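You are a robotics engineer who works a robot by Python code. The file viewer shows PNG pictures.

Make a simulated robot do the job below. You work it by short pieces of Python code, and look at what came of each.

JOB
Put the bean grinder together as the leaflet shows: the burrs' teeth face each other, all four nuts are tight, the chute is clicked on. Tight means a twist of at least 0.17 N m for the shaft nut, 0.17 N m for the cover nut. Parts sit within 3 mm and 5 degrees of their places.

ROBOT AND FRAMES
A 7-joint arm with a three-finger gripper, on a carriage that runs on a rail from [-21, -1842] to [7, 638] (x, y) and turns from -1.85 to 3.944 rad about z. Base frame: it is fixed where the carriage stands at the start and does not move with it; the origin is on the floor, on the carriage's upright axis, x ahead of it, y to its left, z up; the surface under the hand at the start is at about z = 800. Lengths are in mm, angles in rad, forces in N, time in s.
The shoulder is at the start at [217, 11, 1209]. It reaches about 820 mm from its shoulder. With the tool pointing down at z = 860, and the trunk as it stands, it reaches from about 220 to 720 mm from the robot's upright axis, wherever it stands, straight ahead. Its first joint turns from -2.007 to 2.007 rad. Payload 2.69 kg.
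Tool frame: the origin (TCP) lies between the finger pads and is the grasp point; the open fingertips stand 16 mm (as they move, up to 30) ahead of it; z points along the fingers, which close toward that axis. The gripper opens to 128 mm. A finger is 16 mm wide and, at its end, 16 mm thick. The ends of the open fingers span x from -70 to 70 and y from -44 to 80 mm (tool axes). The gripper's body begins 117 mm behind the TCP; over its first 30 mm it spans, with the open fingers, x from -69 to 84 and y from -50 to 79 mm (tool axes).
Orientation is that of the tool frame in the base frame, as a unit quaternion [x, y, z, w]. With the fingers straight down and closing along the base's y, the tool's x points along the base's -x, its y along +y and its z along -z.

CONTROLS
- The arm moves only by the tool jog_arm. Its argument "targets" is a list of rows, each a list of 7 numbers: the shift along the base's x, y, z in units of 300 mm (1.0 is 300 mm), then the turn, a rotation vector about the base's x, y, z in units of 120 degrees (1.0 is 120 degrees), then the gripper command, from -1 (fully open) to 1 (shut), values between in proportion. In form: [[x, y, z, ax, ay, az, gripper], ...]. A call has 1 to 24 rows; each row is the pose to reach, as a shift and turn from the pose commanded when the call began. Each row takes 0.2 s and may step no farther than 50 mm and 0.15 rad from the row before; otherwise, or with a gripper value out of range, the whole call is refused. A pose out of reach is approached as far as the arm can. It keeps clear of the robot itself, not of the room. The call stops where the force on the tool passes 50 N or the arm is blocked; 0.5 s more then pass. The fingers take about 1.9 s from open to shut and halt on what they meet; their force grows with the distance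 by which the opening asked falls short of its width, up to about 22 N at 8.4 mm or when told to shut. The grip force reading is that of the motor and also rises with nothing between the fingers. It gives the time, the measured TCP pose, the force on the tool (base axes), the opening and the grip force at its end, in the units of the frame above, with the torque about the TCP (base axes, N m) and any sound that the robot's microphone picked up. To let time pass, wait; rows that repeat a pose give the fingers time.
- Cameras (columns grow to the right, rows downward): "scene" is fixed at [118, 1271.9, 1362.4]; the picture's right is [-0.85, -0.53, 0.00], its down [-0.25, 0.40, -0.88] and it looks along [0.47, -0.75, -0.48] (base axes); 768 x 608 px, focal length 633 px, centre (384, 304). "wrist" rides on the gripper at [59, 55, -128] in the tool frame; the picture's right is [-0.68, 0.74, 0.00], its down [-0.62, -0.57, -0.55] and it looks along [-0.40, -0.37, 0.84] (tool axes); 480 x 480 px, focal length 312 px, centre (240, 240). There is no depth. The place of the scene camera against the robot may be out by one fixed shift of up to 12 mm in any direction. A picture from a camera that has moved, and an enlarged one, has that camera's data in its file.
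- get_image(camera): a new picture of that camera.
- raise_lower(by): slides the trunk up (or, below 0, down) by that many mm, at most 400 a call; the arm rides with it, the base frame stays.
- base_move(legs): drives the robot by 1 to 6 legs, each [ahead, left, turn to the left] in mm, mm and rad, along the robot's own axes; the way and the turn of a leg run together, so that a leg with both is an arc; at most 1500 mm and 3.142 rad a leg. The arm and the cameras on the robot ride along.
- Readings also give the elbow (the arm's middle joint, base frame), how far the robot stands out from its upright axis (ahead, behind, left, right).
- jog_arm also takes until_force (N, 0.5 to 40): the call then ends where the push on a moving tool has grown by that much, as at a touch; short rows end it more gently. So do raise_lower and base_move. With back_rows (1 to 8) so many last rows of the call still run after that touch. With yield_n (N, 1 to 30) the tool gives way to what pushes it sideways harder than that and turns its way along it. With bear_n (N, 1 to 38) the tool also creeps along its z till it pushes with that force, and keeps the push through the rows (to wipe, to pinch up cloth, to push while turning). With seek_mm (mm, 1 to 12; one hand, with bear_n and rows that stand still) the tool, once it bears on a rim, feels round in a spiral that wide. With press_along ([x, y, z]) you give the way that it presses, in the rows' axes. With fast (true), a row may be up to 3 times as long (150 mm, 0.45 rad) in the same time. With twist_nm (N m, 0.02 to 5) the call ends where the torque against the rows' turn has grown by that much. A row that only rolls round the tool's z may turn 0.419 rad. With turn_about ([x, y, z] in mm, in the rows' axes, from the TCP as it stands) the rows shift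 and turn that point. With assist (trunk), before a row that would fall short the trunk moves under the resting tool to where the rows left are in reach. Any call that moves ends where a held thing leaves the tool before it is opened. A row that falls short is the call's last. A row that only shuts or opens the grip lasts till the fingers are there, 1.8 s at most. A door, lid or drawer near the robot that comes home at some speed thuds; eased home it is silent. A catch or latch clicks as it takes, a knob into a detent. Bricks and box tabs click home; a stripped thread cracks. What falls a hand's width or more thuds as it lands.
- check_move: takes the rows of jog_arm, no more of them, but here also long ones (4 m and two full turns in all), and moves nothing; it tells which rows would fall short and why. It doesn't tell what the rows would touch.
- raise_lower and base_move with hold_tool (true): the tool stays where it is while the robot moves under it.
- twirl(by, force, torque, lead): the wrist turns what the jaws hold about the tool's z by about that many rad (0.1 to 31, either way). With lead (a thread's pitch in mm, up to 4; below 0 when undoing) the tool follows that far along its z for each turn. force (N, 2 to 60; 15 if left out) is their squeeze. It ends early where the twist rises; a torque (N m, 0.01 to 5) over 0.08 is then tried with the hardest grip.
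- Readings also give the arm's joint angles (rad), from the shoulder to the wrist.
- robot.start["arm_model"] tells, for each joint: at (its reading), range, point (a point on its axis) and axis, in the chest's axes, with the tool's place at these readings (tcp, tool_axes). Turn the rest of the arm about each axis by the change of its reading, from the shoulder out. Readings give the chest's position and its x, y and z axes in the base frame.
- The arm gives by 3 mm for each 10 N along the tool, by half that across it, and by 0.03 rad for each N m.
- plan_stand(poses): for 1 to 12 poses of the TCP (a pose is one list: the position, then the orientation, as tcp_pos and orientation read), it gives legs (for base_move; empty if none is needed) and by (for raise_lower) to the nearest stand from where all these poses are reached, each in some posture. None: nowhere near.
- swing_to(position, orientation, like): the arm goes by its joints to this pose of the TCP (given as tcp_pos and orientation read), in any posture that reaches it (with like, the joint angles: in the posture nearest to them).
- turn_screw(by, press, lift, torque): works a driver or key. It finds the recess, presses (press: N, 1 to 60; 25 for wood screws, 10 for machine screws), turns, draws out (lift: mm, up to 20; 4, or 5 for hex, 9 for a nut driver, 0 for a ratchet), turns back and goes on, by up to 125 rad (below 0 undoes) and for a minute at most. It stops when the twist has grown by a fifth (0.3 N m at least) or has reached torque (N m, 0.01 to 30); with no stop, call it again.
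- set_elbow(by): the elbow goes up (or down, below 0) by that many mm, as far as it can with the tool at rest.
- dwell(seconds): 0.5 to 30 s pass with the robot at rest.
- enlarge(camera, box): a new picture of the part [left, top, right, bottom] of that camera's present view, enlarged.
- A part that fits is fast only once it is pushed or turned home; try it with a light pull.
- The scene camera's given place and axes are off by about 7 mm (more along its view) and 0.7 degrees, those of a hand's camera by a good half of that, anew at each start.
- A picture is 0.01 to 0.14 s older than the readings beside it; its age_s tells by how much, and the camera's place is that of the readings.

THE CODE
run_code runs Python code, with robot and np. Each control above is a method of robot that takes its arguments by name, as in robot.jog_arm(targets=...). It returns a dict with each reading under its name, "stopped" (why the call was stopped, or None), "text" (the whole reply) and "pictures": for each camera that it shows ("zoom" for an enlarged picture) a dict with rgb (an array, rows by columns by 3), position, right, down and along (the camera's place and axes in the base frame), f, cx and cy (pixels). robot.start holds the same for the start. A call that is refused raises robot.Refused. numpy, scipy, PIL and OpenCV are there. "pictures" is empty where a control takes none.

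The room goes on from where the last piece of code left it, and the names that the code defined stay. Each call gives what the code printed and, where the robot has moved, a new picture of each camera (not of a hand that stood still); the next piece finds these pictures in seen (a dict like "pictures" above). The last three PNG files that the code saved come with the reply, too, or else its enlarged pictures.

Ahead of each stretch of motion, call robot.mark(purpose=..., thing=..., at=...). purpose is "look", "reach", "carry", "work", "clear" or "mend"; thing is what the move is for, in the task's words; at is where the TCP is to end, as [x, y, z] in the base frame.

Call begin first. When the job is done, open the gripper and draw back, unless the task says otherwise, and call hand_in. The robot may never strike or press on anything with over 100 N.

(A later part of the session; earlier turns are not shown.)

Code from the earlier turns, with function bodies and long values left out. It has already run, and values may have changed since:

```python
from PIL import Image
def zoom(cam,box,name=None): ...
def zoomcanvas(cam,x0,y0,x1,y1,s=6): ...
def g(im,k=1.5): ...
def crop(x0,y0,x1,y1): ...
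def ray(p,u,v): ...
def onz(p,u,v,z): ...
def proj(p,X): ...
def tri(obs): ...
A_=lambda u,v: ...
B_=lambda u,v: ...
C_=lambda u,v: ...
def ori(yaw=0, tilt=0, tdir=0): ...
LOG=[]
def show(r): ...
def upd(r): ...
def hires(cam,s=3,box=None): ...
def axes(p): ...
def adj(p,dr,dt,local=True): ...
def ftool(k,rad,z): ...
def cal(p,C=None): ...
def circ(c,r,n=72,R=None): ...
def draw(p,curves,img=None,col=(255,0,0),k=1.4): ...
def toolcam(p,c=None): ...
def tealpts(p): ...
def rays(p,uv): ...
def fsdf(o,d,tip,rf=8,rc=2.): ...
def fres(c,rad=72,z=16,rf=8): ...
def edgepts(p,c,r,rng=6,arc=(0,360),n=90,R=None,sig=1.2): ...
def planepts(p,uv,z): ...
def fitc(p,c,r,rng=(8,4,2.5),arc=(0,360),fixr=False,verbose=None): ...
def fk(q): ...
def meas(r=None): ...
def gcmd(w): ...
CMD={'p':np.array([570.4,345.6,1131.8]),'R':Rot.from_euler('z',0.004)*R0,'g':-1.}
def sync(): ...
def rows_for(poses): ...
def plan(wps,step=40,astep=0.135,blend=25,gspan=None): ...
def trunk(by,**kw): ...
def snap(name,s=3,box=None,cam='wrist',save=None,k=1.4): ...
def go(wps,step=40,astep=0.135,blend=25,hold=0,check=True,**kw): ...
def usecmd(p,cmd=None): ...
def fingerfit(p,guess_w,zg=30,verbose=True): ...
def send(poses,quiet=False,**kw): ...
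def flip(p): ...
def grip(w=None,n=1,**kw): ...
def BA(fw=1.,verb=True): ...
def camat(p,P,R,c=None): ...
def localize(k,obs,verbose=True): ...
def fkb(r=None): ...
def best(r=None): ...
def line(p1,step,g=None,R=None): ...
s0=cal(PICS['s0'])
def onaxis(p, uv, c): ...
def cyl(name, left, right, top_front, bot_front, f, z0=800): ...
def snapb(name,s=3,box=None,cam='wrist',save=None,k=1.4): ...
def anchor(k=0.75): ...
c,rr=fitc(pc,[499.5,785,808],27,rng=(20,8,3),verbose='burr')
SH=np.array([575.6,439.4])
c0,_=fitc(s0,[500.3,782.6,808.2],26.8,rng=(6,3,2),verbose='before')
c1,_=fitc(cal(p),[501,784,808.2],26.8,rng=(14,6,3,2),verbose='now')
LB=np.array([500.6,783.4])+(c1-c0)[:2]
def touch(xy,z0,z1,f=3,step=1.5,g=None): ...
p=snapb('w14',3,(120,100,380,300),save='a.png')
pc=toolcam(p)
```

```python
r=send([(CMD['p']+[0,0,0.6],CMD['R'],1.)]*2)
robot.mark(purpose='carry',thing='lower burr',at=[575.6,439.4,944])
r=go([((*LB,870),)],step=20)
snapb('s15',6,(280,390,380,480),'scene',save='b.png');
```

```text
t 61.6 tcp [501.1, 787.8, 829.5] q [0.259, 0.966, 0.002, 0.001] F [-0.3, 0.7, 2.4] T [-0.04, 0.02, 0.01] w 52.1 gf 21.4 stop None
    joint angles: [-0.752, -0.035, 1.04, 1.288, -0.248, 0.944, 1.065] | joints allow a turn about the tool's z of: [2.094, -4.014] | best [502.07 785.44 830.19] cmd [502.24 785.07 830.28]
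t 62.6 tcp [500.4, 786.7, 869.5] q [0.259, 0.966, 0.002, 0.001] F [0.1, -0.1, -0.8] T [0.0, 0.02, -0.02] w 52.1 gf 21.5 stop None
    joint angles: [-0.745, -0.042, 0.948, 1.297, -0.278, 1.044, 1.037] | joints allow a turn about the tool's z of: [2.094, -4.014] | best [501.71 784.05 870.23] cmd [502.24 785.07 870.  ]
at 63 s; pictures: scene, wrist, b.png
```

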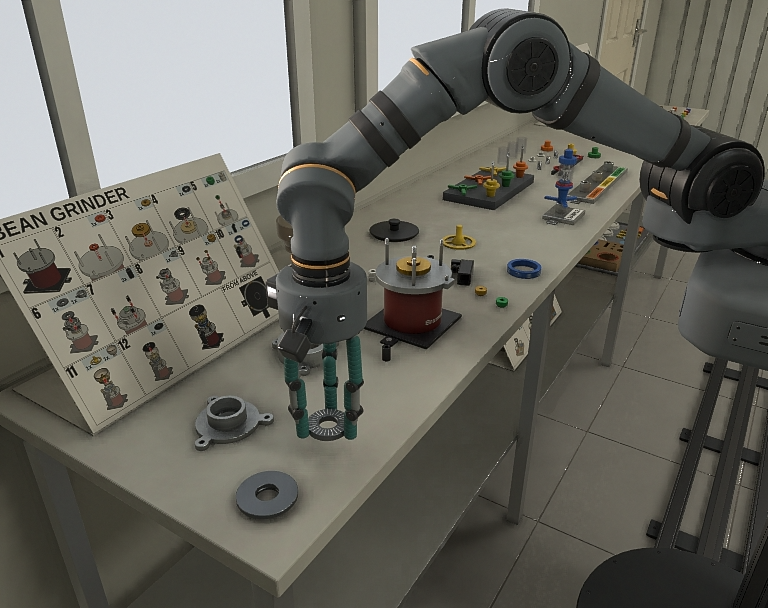

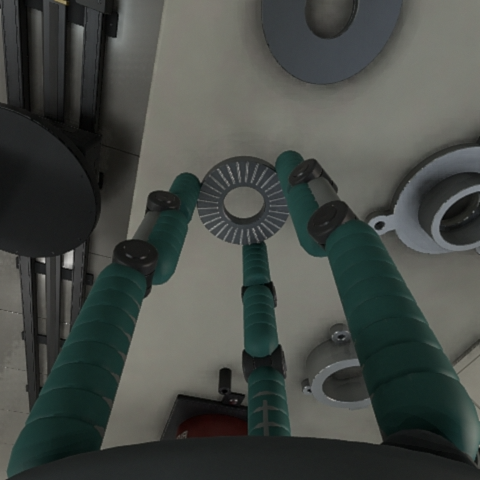

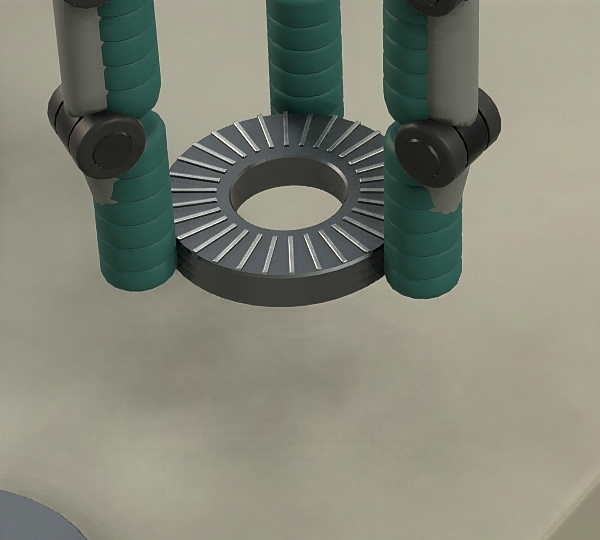

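```python
r=go([((545,570,996),),((*SH,996),),((*SH,975),)],step=35,blend=25,quiet=True)
r=go([((*SH,953),)],step=12)
p=snapb('w16',6,(164,130,324,290),save='a.png');pc=cal(p)
fitc(pc,[575.6,439.4,945],3,rng=(16,6,3),verbose='shaft top')
pc=toolcam(p);fitc(pc,[0,0,best()[2]-945],3,rng=(16,6,3),verbose='shaft top tool');fitc(pc,[0,0,22],11.8,rng=(10,6,3),verbose='hole tool')
```

```text
t 66.5 tcp [574.2, 441.0, 953.0] q [0.259, 0.966, 0.002, -0.002] F [-0.2, 0.4, -1.2] T [0.02, -0.01, -0.02] w 52.1 gf 21.0 stop None
    joint angles: [-0.243, 0.112, 0.49, 1.831, -0.248, 0.958, 0.401] | joints allow a turn about the tool's z of: [2.793, -3.491] | best [575.06 438.61 953.29] cmd [575.6 439.4 953. ]
shaft top [576.55 439.82 945.  ] dia 7.77 n 79 mad 0.05
shaft top tool [-0.86  1.04  8.29] dia 6.69 n 67 mad 0.08
hole tool [-0.07 -0.03 22.  ] dia 24.65 n 82 mad 0.04
at 67 s; pictures: scene, wrist, a.png
```

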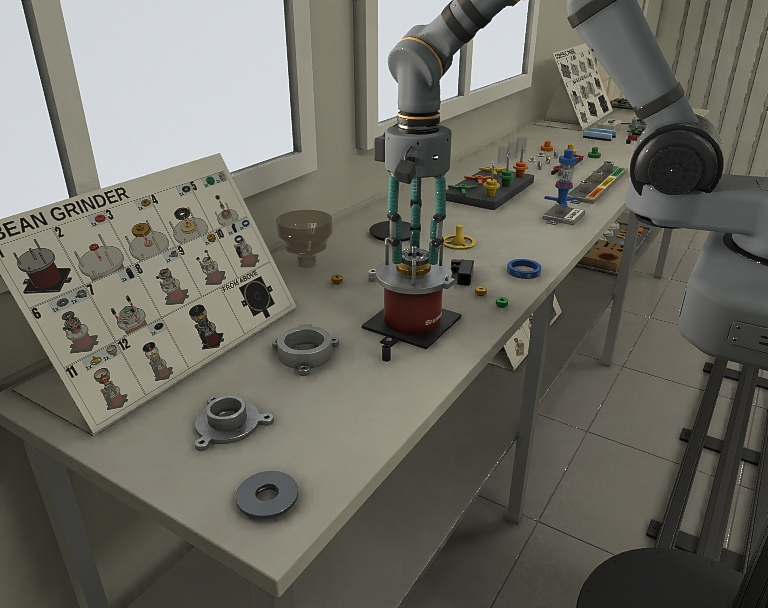

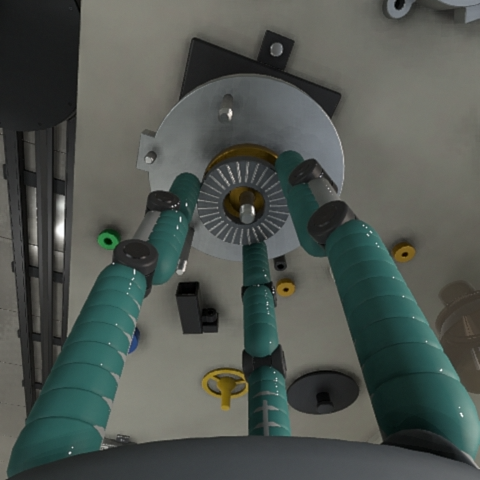

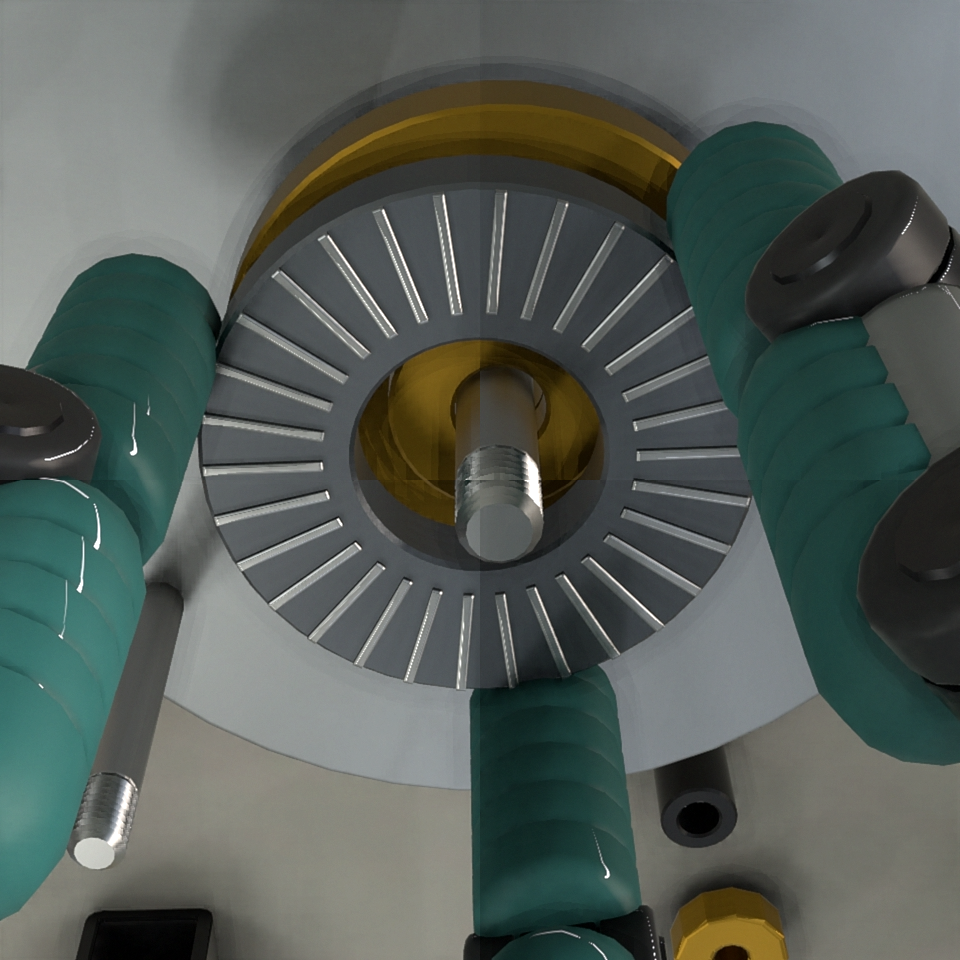

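```python
def tool2base(v): return CMD['R'].apply([v[0],v[1],0])
print(planepts(pc,np.array([[499,533.]]),8.3),planepts(pc,np.array([[501,405.]]),35.3))
r=send(line(CMD['p']+[0.9,0.3,-3],5))
r=send(line([*CMD['p'][:2],938],2),until_force=5)
snapb('s16',6,(370,205,470,300),'scene',save='b.png');
```

```text
[[-1.32  1.14  8.3 ]] [[-2.1   1.24 35.3 ]]
t 67.1 tcp [574.9, 442.6, 948.8] q [0.259, 0.966, 0.002, -0.002] F [0.1, 0.6, -1.4] T [0.03, 0.01, -0.01] w 52.1 gf 21.5 stop None
    joint angles: [-0.244, 0.112, 0.499, 1.829, -0.244, 0.951, 0.405] | joints allow a turn about the tool's z of: [2.793, -3.491] | best [575.69 439.96 949.82] cmd [576.5 439.7 950. ]
t 68.1 tcp [575.0, 442.7, 948.7] q [0.259, 0.966, 0.002, -0.001] F [0.0, -1.0, 0.6] T [-0.01, -0.05, -0.03] w 52.1 gf 21.3 stop stopped in row 3: the force on the tool changed by as much as was asked; the commanded pose now lies on the row's line, as far along as the tool got
    joint angles: [-0.244, 0.112, 0.499, 1.829, -0.244, 0.948, 0.405] | joints allow a turn about the tool's z of: [2.793, -3.491] | best [576.02 439.92 949.83] cmd [576.5  439.7  949.83]
at 68 s; pictures: scene, wrist, b.png
```

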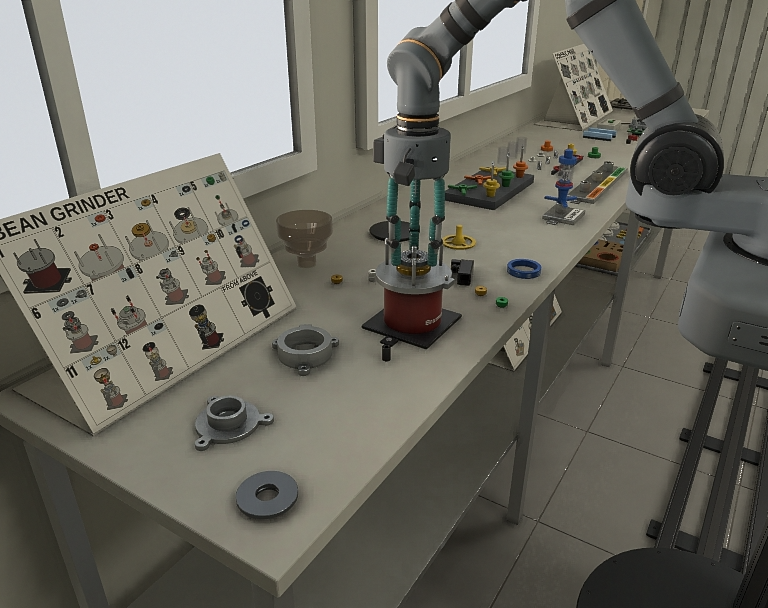

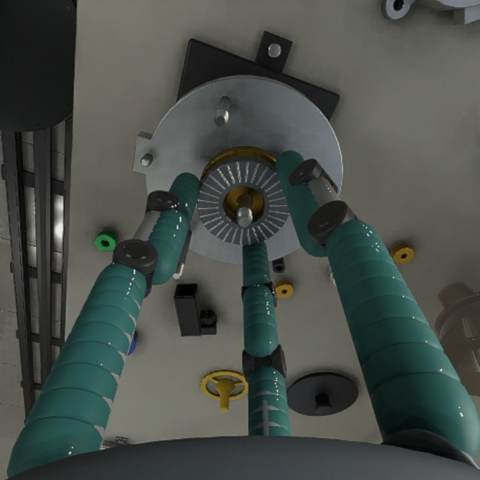

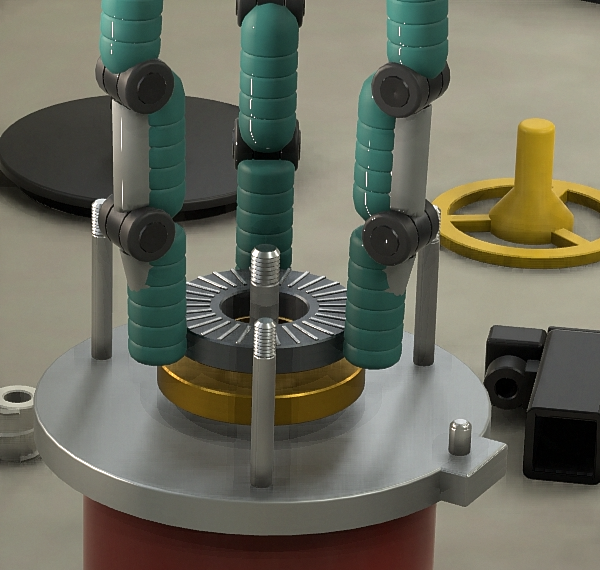

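```python
robot.mark(purpose='work',thing='lower burr',at=[576,439.5,942])
def seek(mm=2,f=6,**kw): return send([(CMD['p'],CMD['R'],CMD['g'])]*2,bear_n=f,seek_mm=mm,**kw)
r=seek(2)
snapb('s16',6,(370,205,470,300),'scene',save='b.png');
```

```text
t 72.2 tcp [575.9, 442.5, 943.8] q [0.259, 0.966, 0.0, -0.003] F [-0.9, 0.6, 0.2] T [0.04, -0.05, 0.01] w 52.1 gf 21.8 stop stopped in row 2: it sank and bears again, or is held from two sides; the commanded pose is now the measured one
    mean force: [-0.7, -0.63, 3.59] | joint angles: [-0.246, 0.112, 0.518, 1.822, -0.246, 0.937, 0.414] | joints allow a turn about the tool's z of: [2.793, -3.491] | the tool went since the first touch: [1.4, 0.1, -5.9] | best [577.46 439.94 944.55] cmd [577.46 439.94 944.55]
at 72 s; pictures: scene, wrist, b.png
```

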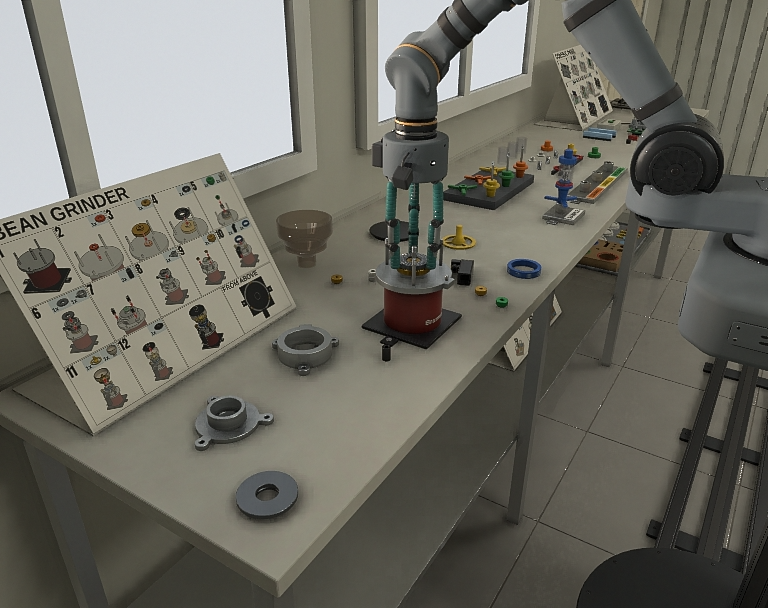

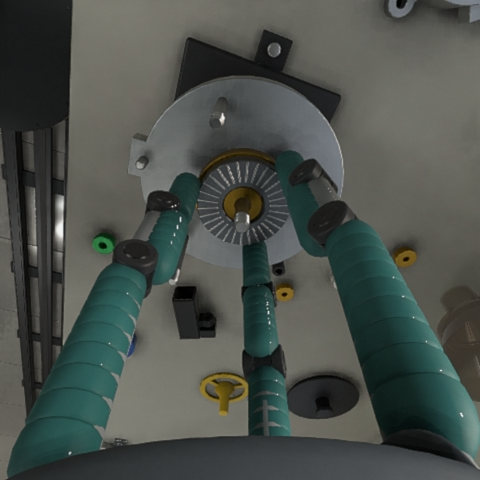

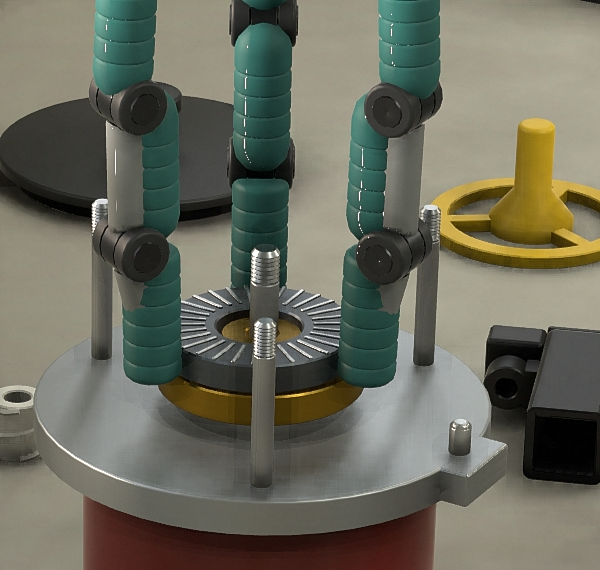

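```python
robot.mark(purpose='clear',thing='lower burr',at=[576,439,995])
r=send([(CMD['p']+[0,0,1],CMD['R'],gcmd(62))]*2,quiet=True)
r=go([((576.5,439.6,992),ori(-30),gcmd(60))],quiet=True)
robot.mark(purpose='reach',thing='auger',at=[724.6,332,833])
r=go([((660,380,996),None,gcmd(44)),((724.6,332,950),None,gcmd(34)),((724.6,332,868),)],blend=30)
p=snapb('w17',3,save='a.png');pc=cal(p)
c,rr=fitc(pc,[724.6,332,818],4.5,rng=(14,8,3),verbose='auger hole')
snapb('s17',6,(370,225,470,300),'scene',save='b.png');
```

```text
t 76.1 tcp [724.2, 333.3, 867.8] q [0.261, 0.965, 0.002, -0.001] F [0.5, -0.5, -1.2] T [-0.01, 0.01, 0.0] w 33.6 gf 0.0 stop None
    joint angles: [-0.019, 0.072, 1.157, 0.845, -0.375, 1.346, 0.098] | joints allow a turn about the tool's z of: [3.142, -3.142] | best [725.22 330.88 867.91] cmd [724.6 332.  868. ]
auger hole [727.32 330.31 818.  ] dia 9.82 n 90 mad 0.09
at 76 s; pictures: scene, wrist, a.png, b.png
```

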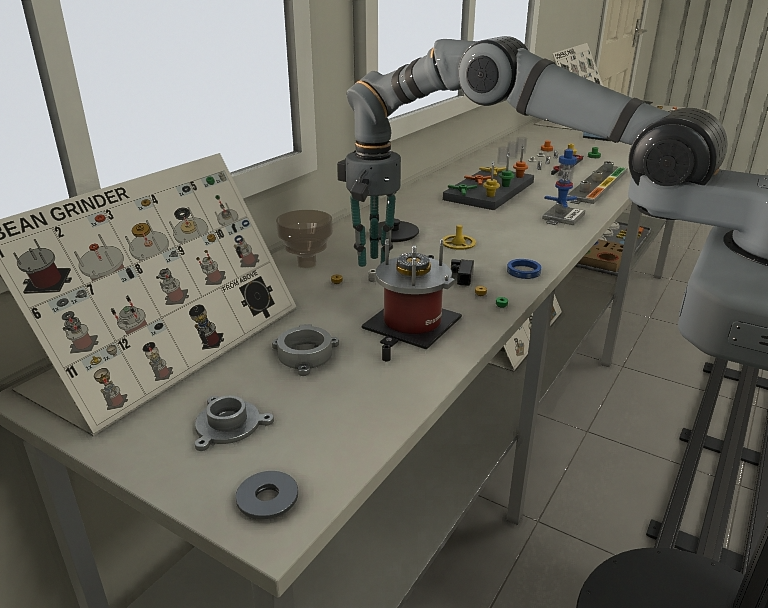

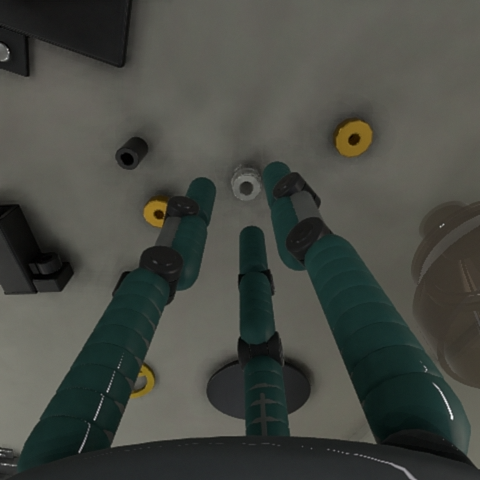

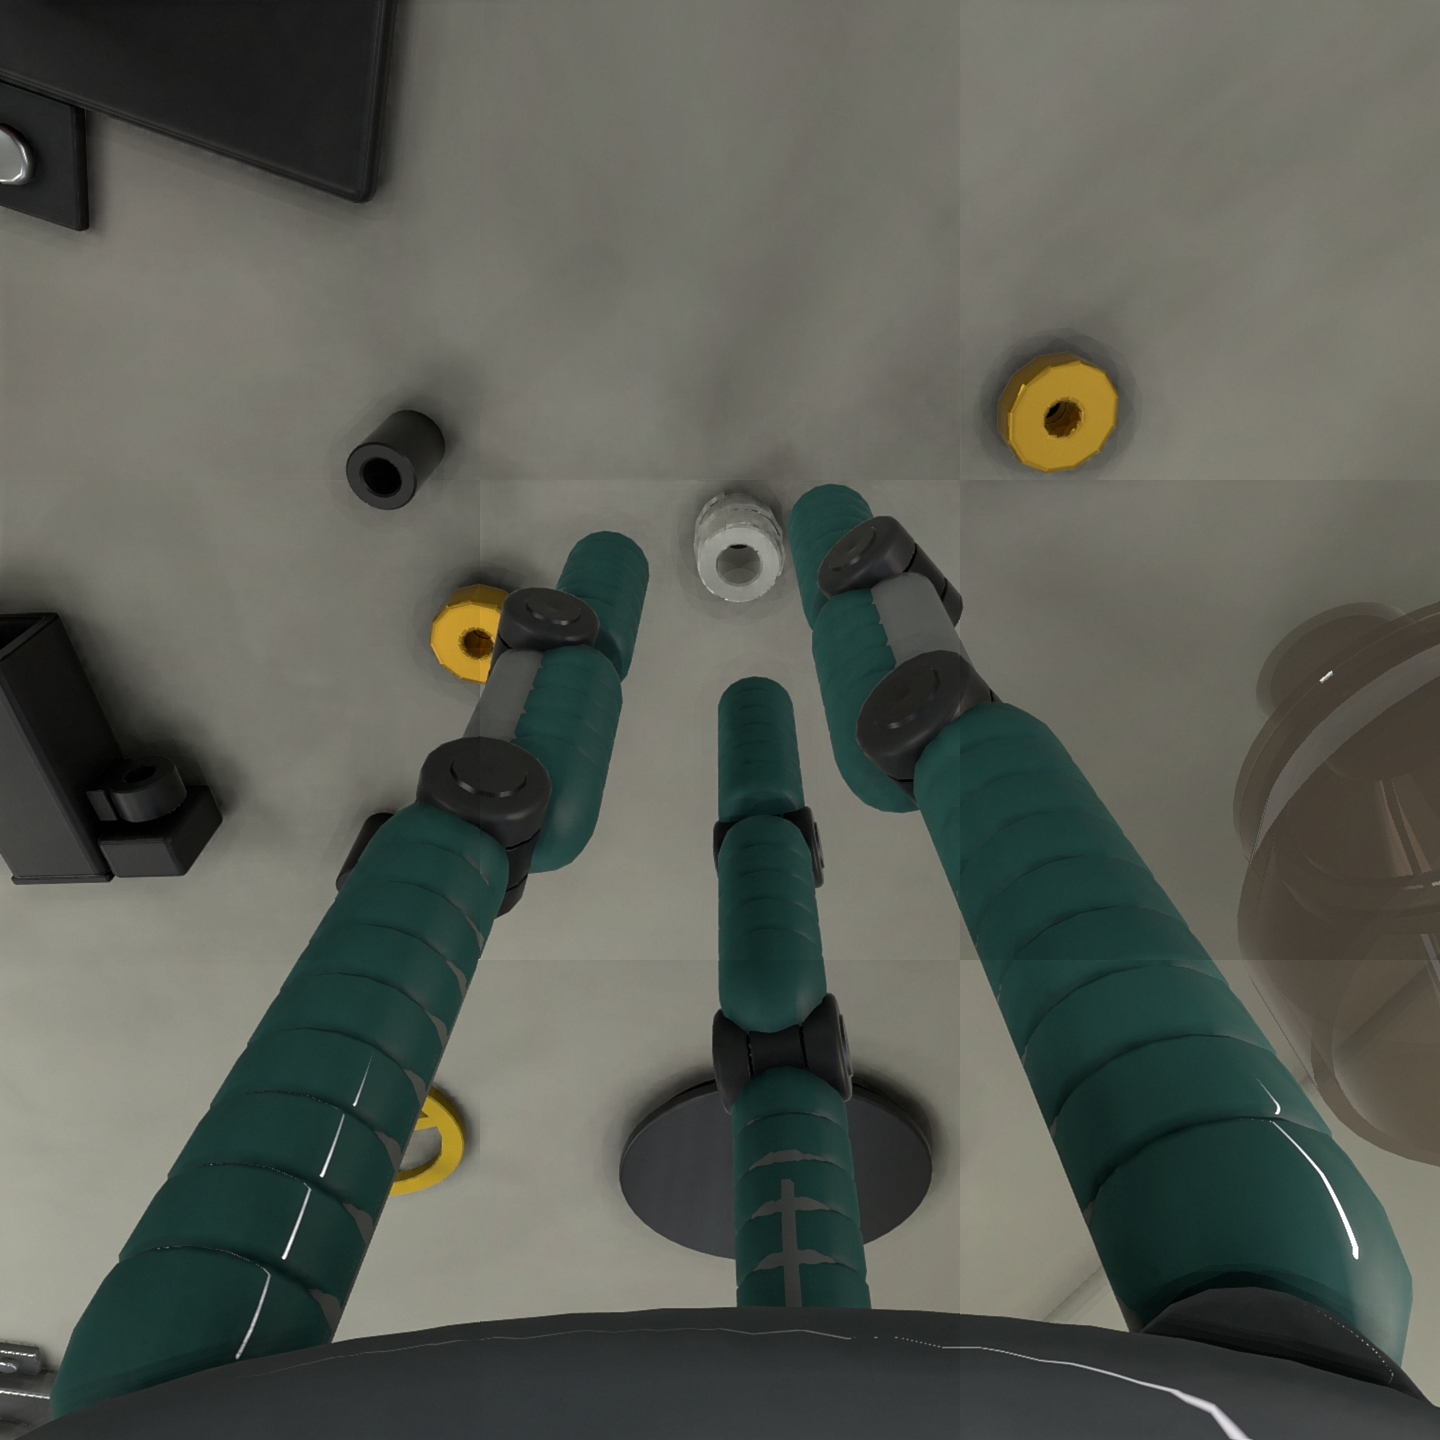

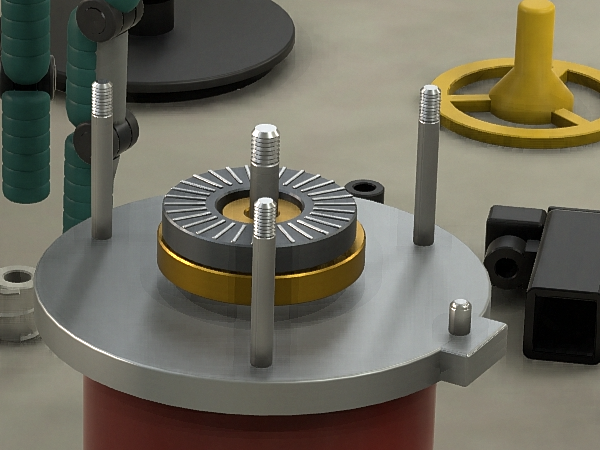

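```python
N2,_=fitc(pc,[780,378,812],3,rng=(14,8,3),verbose='nut2 hole');fitc(pc,N2,11,rng=(8,3),verbose='nut2 rim')
SP3,_=fitc(pc,[648,330,822],3.6,rng=(14,8,3),verbose='sp3 hole');fitc(pc,SP3,7,rng=(6,3),verbose='sp3 rim')
N3=planepts(pc,np.array([[477,644.]]),812)[0];print(N3)
r=go([((727.2,330.6,835),None,gcmd(30))],step=15)
r=grip()
robot.mark(purpose='carry',thing='auger',at=[576,439.5,954])
r=go([((727.2,330.6,940),),((670,375,1004),),((576,439.6,1004),),((576,439.6,996),)],step=35,blend=25,quiet=True)
r=go([((576,439.6,984),)],step=6)
p=snapb('w18',6,(164,110,324,270),save='a.png');snapb('s18',6,(370,205,470,300),'scene',save='b.png');
```

```text
nut2 hole [781.09 378.31 812.  ] dia 7.30 n 90 mad 0.09
nut2 rim [780.84 378.49 812.  ] dia 21.42 n 89 mad 0.15
sp3 hole [652.43 328.67 822.  ] dia 13.98 n 81 mad 0.03
sp3 rim [652.44 328.69 822.  ] dia 14.01 n 74 mad 0.02
[675.72 290.32 812.  ]
t 77.1 tcp [727.5, 332.7, 833.1] q [0.26, 0.966, -0.001, 0.001] F [-0.4, -0.1, -0.2] T [0.0, 0.01, -0.02] w 29.5 gf 0.0 stop None
    joint angles: [-0.024, 0.077, 1.23, 0.831, -0.356, 1.267, 0.129] | joints allow a turn about the tool's z of: [3.142, -3.142] | best [728.13 329.88 833.58] cmd [727.2 330.6 835. ]
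t 77.9 tcp [727.4, 332.7, 833.3] q [0.26, 0.966, -0.001, 0.002] F [0.2, 0.3, -0.1] T [-0.02, 0.03, -0.03] w 17.0 gf 21.9 stop None
    mean force: [0.23, 0.36, 0.02] | joint angles: [-0.024, 0.079, 1.23, 0.834, -0.354, 1.265, 0.129] | joints allow a turn about the tool's z of: [3.142, -3.142] | best [727.73 329.55 833.42] cmd [727.2 330.6 835. ]
t 81.3 tcp [575.4, 440.3, 983.0] q [0.26, 0.966, -0.001, 0.001] F [0.4, 1.0, -0.5] T [0.02, -0.01, -0.03] w 17.0 gf 21.7 stop None
    joint angles: [-0.215, 0.07, 0.438, 1.775, -0.297, 1.086, 0.387] | joints allow a turn about the tool's z of: [2.793, -3.491] | best [576.36 437.65 983.4 ] cmd [576.  439.6 984. ]
at 81 s; pictures: scene, wrist, a.png, b.png
```

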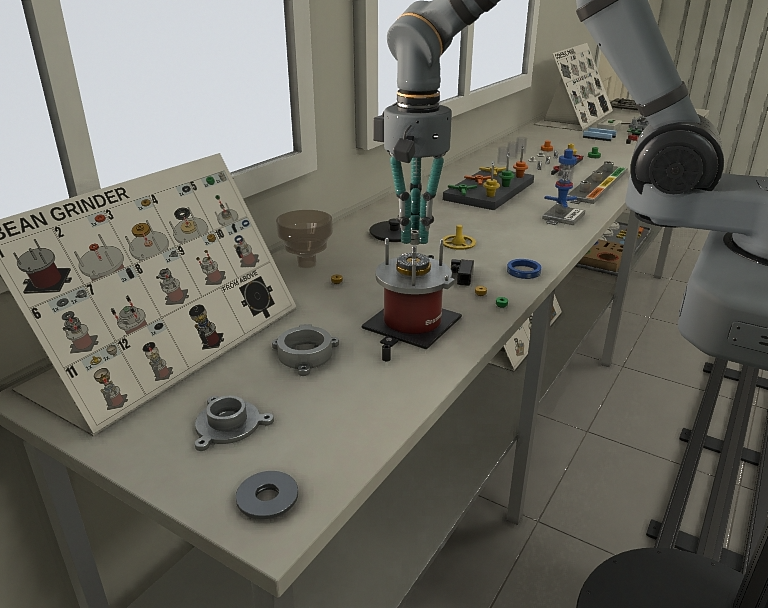

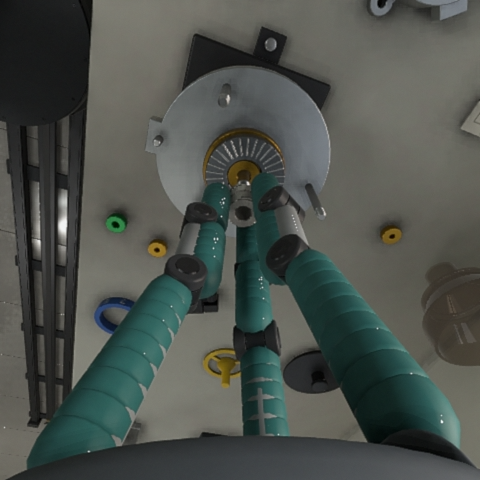

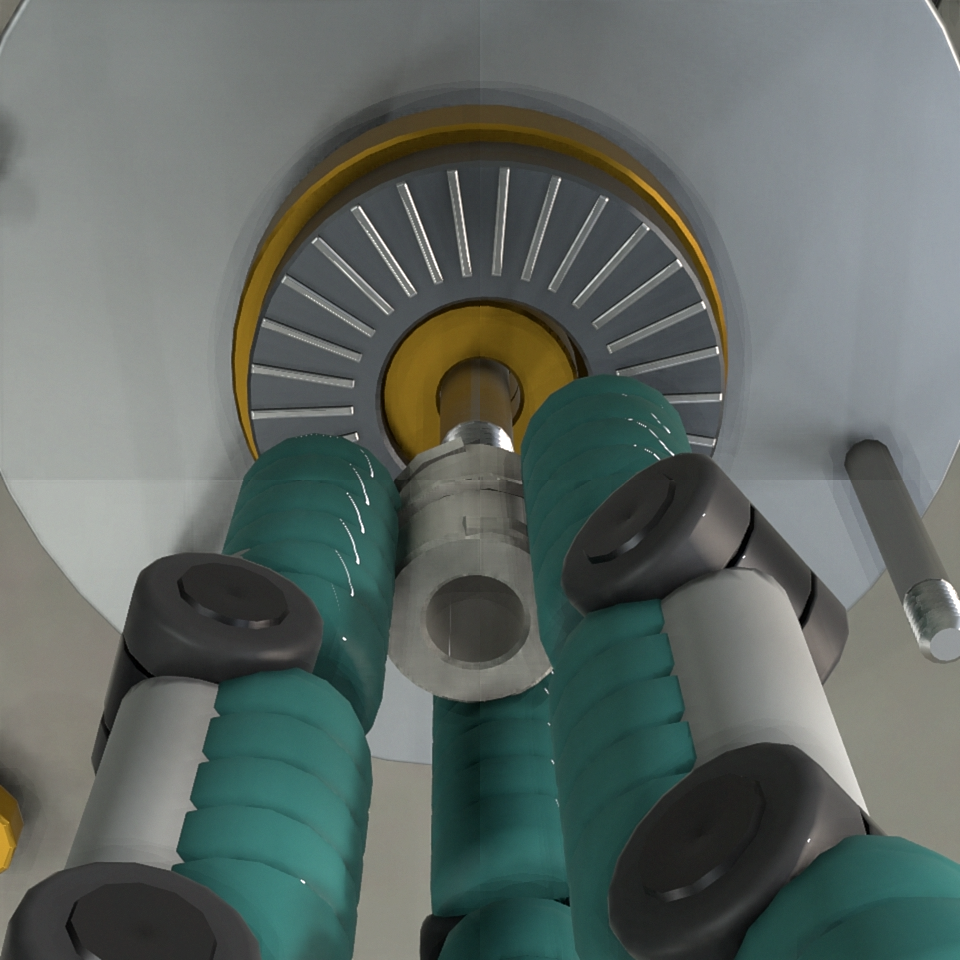

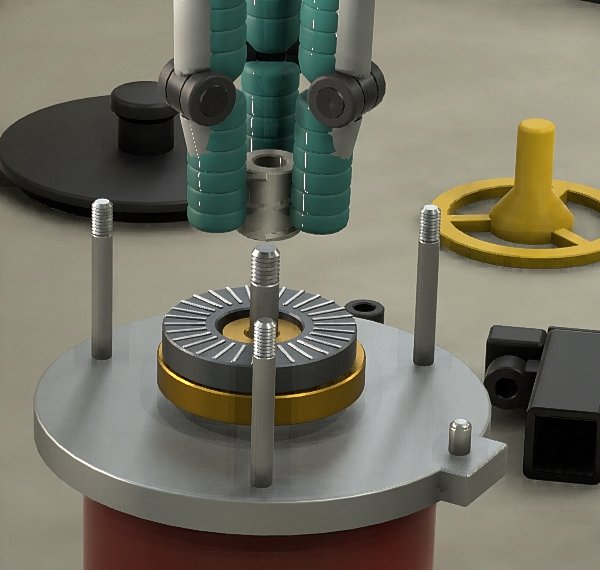

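```python
pc=toolcam(p);zb=best()[2]
fitc(pc,[0,0,15.4],4.6,rng=(10,6,3),verbose='bore');
fitc(pc,[1,1,zb-919],4,rng=(10,6,3),arc=(-30,110),fixr=True,verbose='shaft at hub')
fitc(pc,[1,1,zb-921],26.8,rng=(10,6,3),arc=(-50,140),verbose='burr')
print(planepts(pc,np.array([[475,399.]]),zb-919))
print(planepts(cal(p),np.array([[944,644.]]),946.4),best())
```

```text
bore [-0.26 -0.74 15.4 ] dia 9.15 n 89 mad 0.02
shaft at hub [ 1.4   1.61 64.4 ] dia 8.00 n 79 mad 0.08
burr [ 0.28  1.65 62.4 ] dia 53.84 n 81 mad 0.02
[[ 0.85  0.51 64.4 ]]
[[628.41 437.79 946.4 ]] [576.36 437.65 983.4 ]
at 81 s; pictures: none, as the robot has not moved
```

```python
r=send(line(CMD['p']+[-0.2,2.1,-3],5))
robot.mark(purpose='work',thing='auger',at=[576,439.5,953])
r=seek(2.5)
snapb('s18',6,(370,205,470,300),'scene',save='b.png');
```

```text
t 81.8 tcp [576.2, 443.2, 980.4] q [0.26, 0.966, -0.001, 0.002] F [0.0, 1.1, 0.0] T [0.01, 0.0, 0.02] w 17.0 gf 21.7 stop None
    joint angles: [-0.222, 0.07, 0.443, 1.778, -0.293, 1.072, 0.396] | joints allow a turn about the tool's z of: [2.793, -3.491] | best [577.06 441.   980.89] cmd [575.8 441.7 981. ]
t 91.7 tcp [574.9, 440.3, 952.9] q [0.258, 0.966, 0.006, -0.003] F [0.5, 0.0, 0.4] T [0.01, -0.01, 0.01] w 17.0 gf 21.8 stop stopped in row 2: it sank and bears again, or is held from two sides; the commanded pose is now the measured one
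    mean force: [0.12, -1.07, 3.77] | joint angles: [-0.213, 0.079, 0.496, 1.822, -0.237, 0.962, 0.398] | joints allow a turn about the tool's z of: [2.793, -3.491] | the tool went since the first touch: [0.6, -1.7, -15.8] | best [576.4  437.87 953.11] cmd [576.4  437.87 953.11]
at 92 s; pictures: scene, wrist, b.png
```

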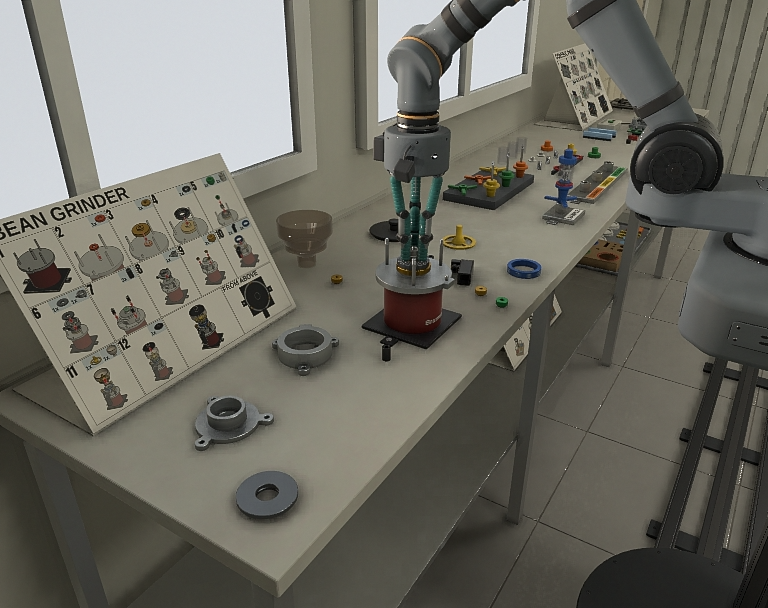

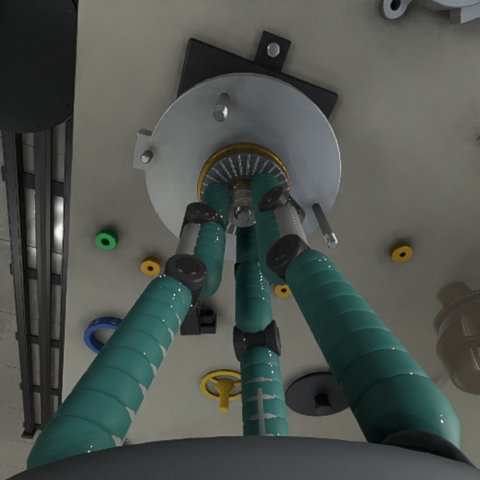

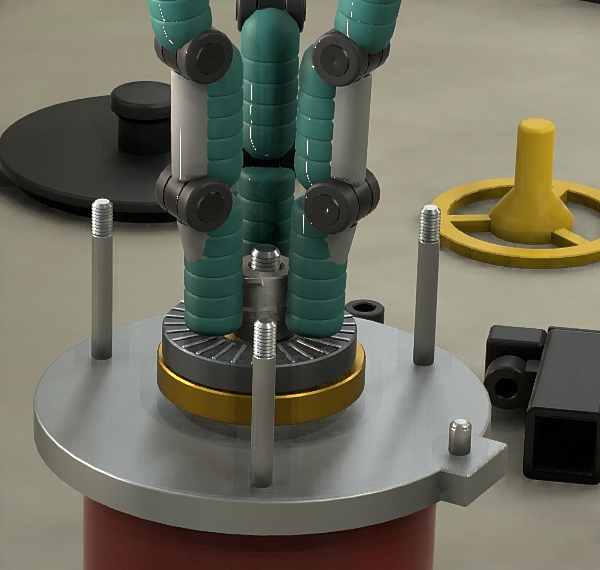

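```python
robot.mark(purpose='clear',thing='auger',at=[576,439,995])
r=send([(CMD['p']+[0,0,0.5],CMD['R'],gcmd(28))]*2,quiet=True)
r=go([((576.2,438.5,992),ori(-30),gcmd(32))],quiet=True)
robot.mark(purpose='reach',thing='shaft nut',at=[467.5,298.3,832])
r=go([((510,355,994),None,gcmd(36)),((467.5,298.3,940),),((467.5,298.3,862),)],blend=30)
p=snapb('w19',3,save='a.png');pc=cal(p)
c,rr=fitc(pc,[467.5,298.3,813],11,rng=(14,8,3),arc=(180,400),verbose='nut rim');fitc(pc,c,4.3,rng=(8,3),verbose='nut hole');
snapb('s19',6,(390,235,440,285),'scene',save='b.png');
```

```text
t 95.5 tcp [466.0, 300.5, 864.0] q [0.259, 0.966, 0.0, 0.0] F [-0.1, 0.0, 0.3] T [0.03, -0.05, -0.01] w 35.7 gf 0.0 stop None
    joint angles: [-0.007, 0.229, 0.501, 2.436, -0.059, 0.236, 0.25] | joints allow a turn about the tool's z of: [2.967, -3.491] | best [467.13 298.   864.11] cmd [467.5 298.3 862. ]
nut rim [468.75 296.47 813.  ] dia 22.00 n 90 mad 0.10
nut hole [468.83 296.29 813.  ] dia 8.91 n 90 mad 0.11
at 95 s; pictures: scene, wrist, a.png, b.png
```

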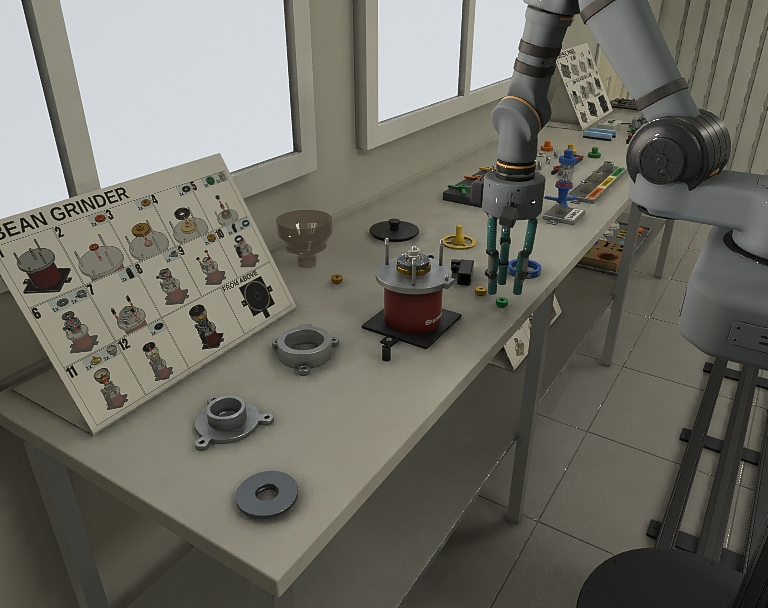

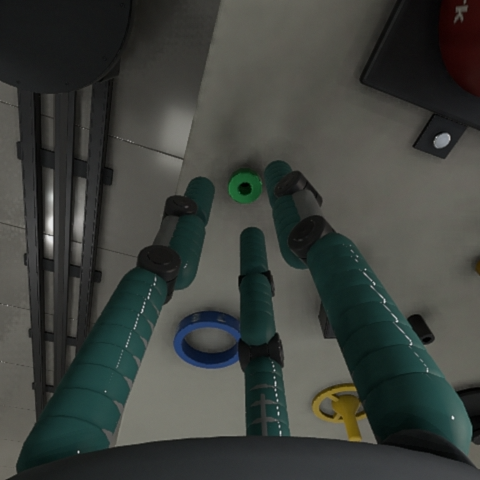

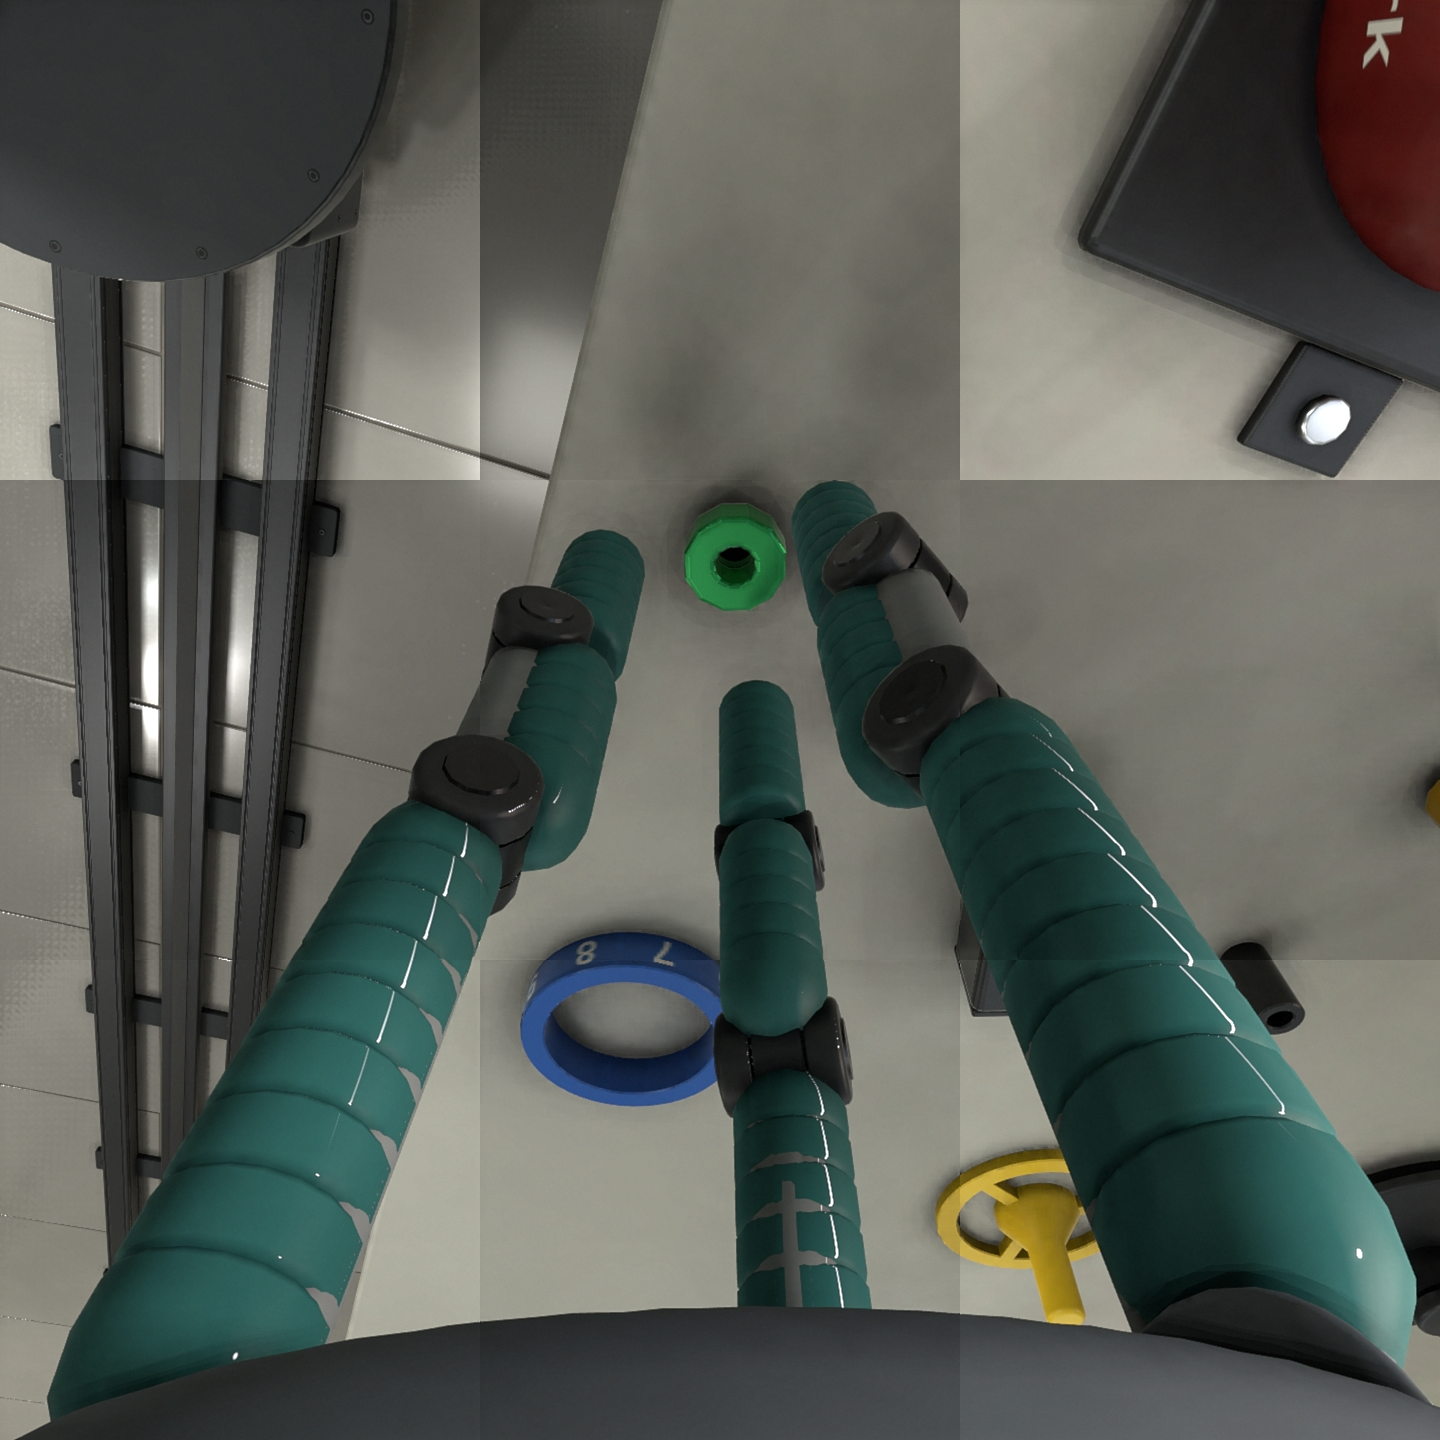

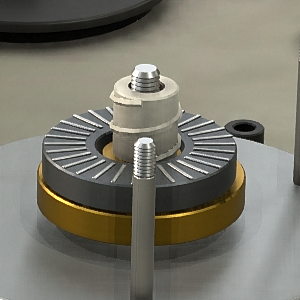

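```python
r=go([((468.5,296.7,831),None,gcmd(33))],step=12)
r=grip();NZ=best()[2]-800
robot.mark(purpose='carry',thing='shaft nut',at=[576,439.3,976])
r=go([((468.5,296.7,950),),((505,350,1000),),((576,439.3,1000),),((576,439.3,992),)],step=35,blend=25,quiet=True)
r=go([((576,439.3,981),)],step=6)
p=snapb('w20',6,(164,110,324,270),save='a.png');snapb('s20',6,(370,205,470,300),'scene',save='b.png');
pc=toolcam(p);zb=best()[2]
fitc(pc,[0,0,NZ-13],4.4,rng=(10,6,3),verbose='bore');fitc(pc,[0,0,NZ-13],11,rng=(10,6,3),arc=(170,280),fixr=True,verbose='rim');
fitc(pc,[0,0,zb-921],26.8,rng=(25,10,6,3),arc=(-50,140),verbose='burr')
```

```text
t 96.6 tcp [467.1, 298.9, 830.4] q [0.259, 0.966, 0.0, -0.001] F [0.3, 0.3, 0.8] T [0.04, 0.02, 0.02] w 33.3 gf 0.1 stop None
    joint angles: [-0.012, 0.243, 0.634, 2.423, -0.028, 0.101, 0.278] | joints allow a turn about the tool's z of: [2.967, -3.665] | best [468.28 296.25 830.9 ] cmd [468.5 296.7 831. ]
t 97.4 tcp [466.9, 299.0, 830.5] q [0.259, 0.966, 0.0, -0.001] F [0.3, 0.4, 0.7] T [0.0, 0.01, -0.02] w 21.7 gf 21.4 stop None
    mean force: [-0.23, 0.07, 0.17] | joint angles: [-0.014, 0.243, 0.632, 2.424, -0.028, 0.099, 0.278] | joints allow a turn about the tool's z of: [2.967, -3.665] | best [468.53 296.6  831.19] cmd [468.5 296.7 831. ]
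t 100.9 tcp [576.2, 441.1, 980.2] q [0.259, 0.966, 0.0, 0.001] F [-0.7, -0.4, -0.5] T [-0.03, -0.01, 0.02] w 21.7 gf 22.1 stop None
    joint angles: [-0.211, 0.065, 0.447, 1.777, -0.291, 1.073, 0.391] | joints allow a turn about the tool's z of: [2.793, -3.491] | best [577.2  438.21 980.14] cmd [576.  439.3 981. ]
bore [ 0.27 -0.41 18.19] dia 9.11 n 77 mad 0.10
rim [ 0.61 -0.27 18.19] dia 22.00 n 86 mad 0.08
burr [-0.02 -0.21 59.14] dia 55.38 n 68 mad 0.09
at 101 s; pictures: scene, wrist, a.png, b.png
```

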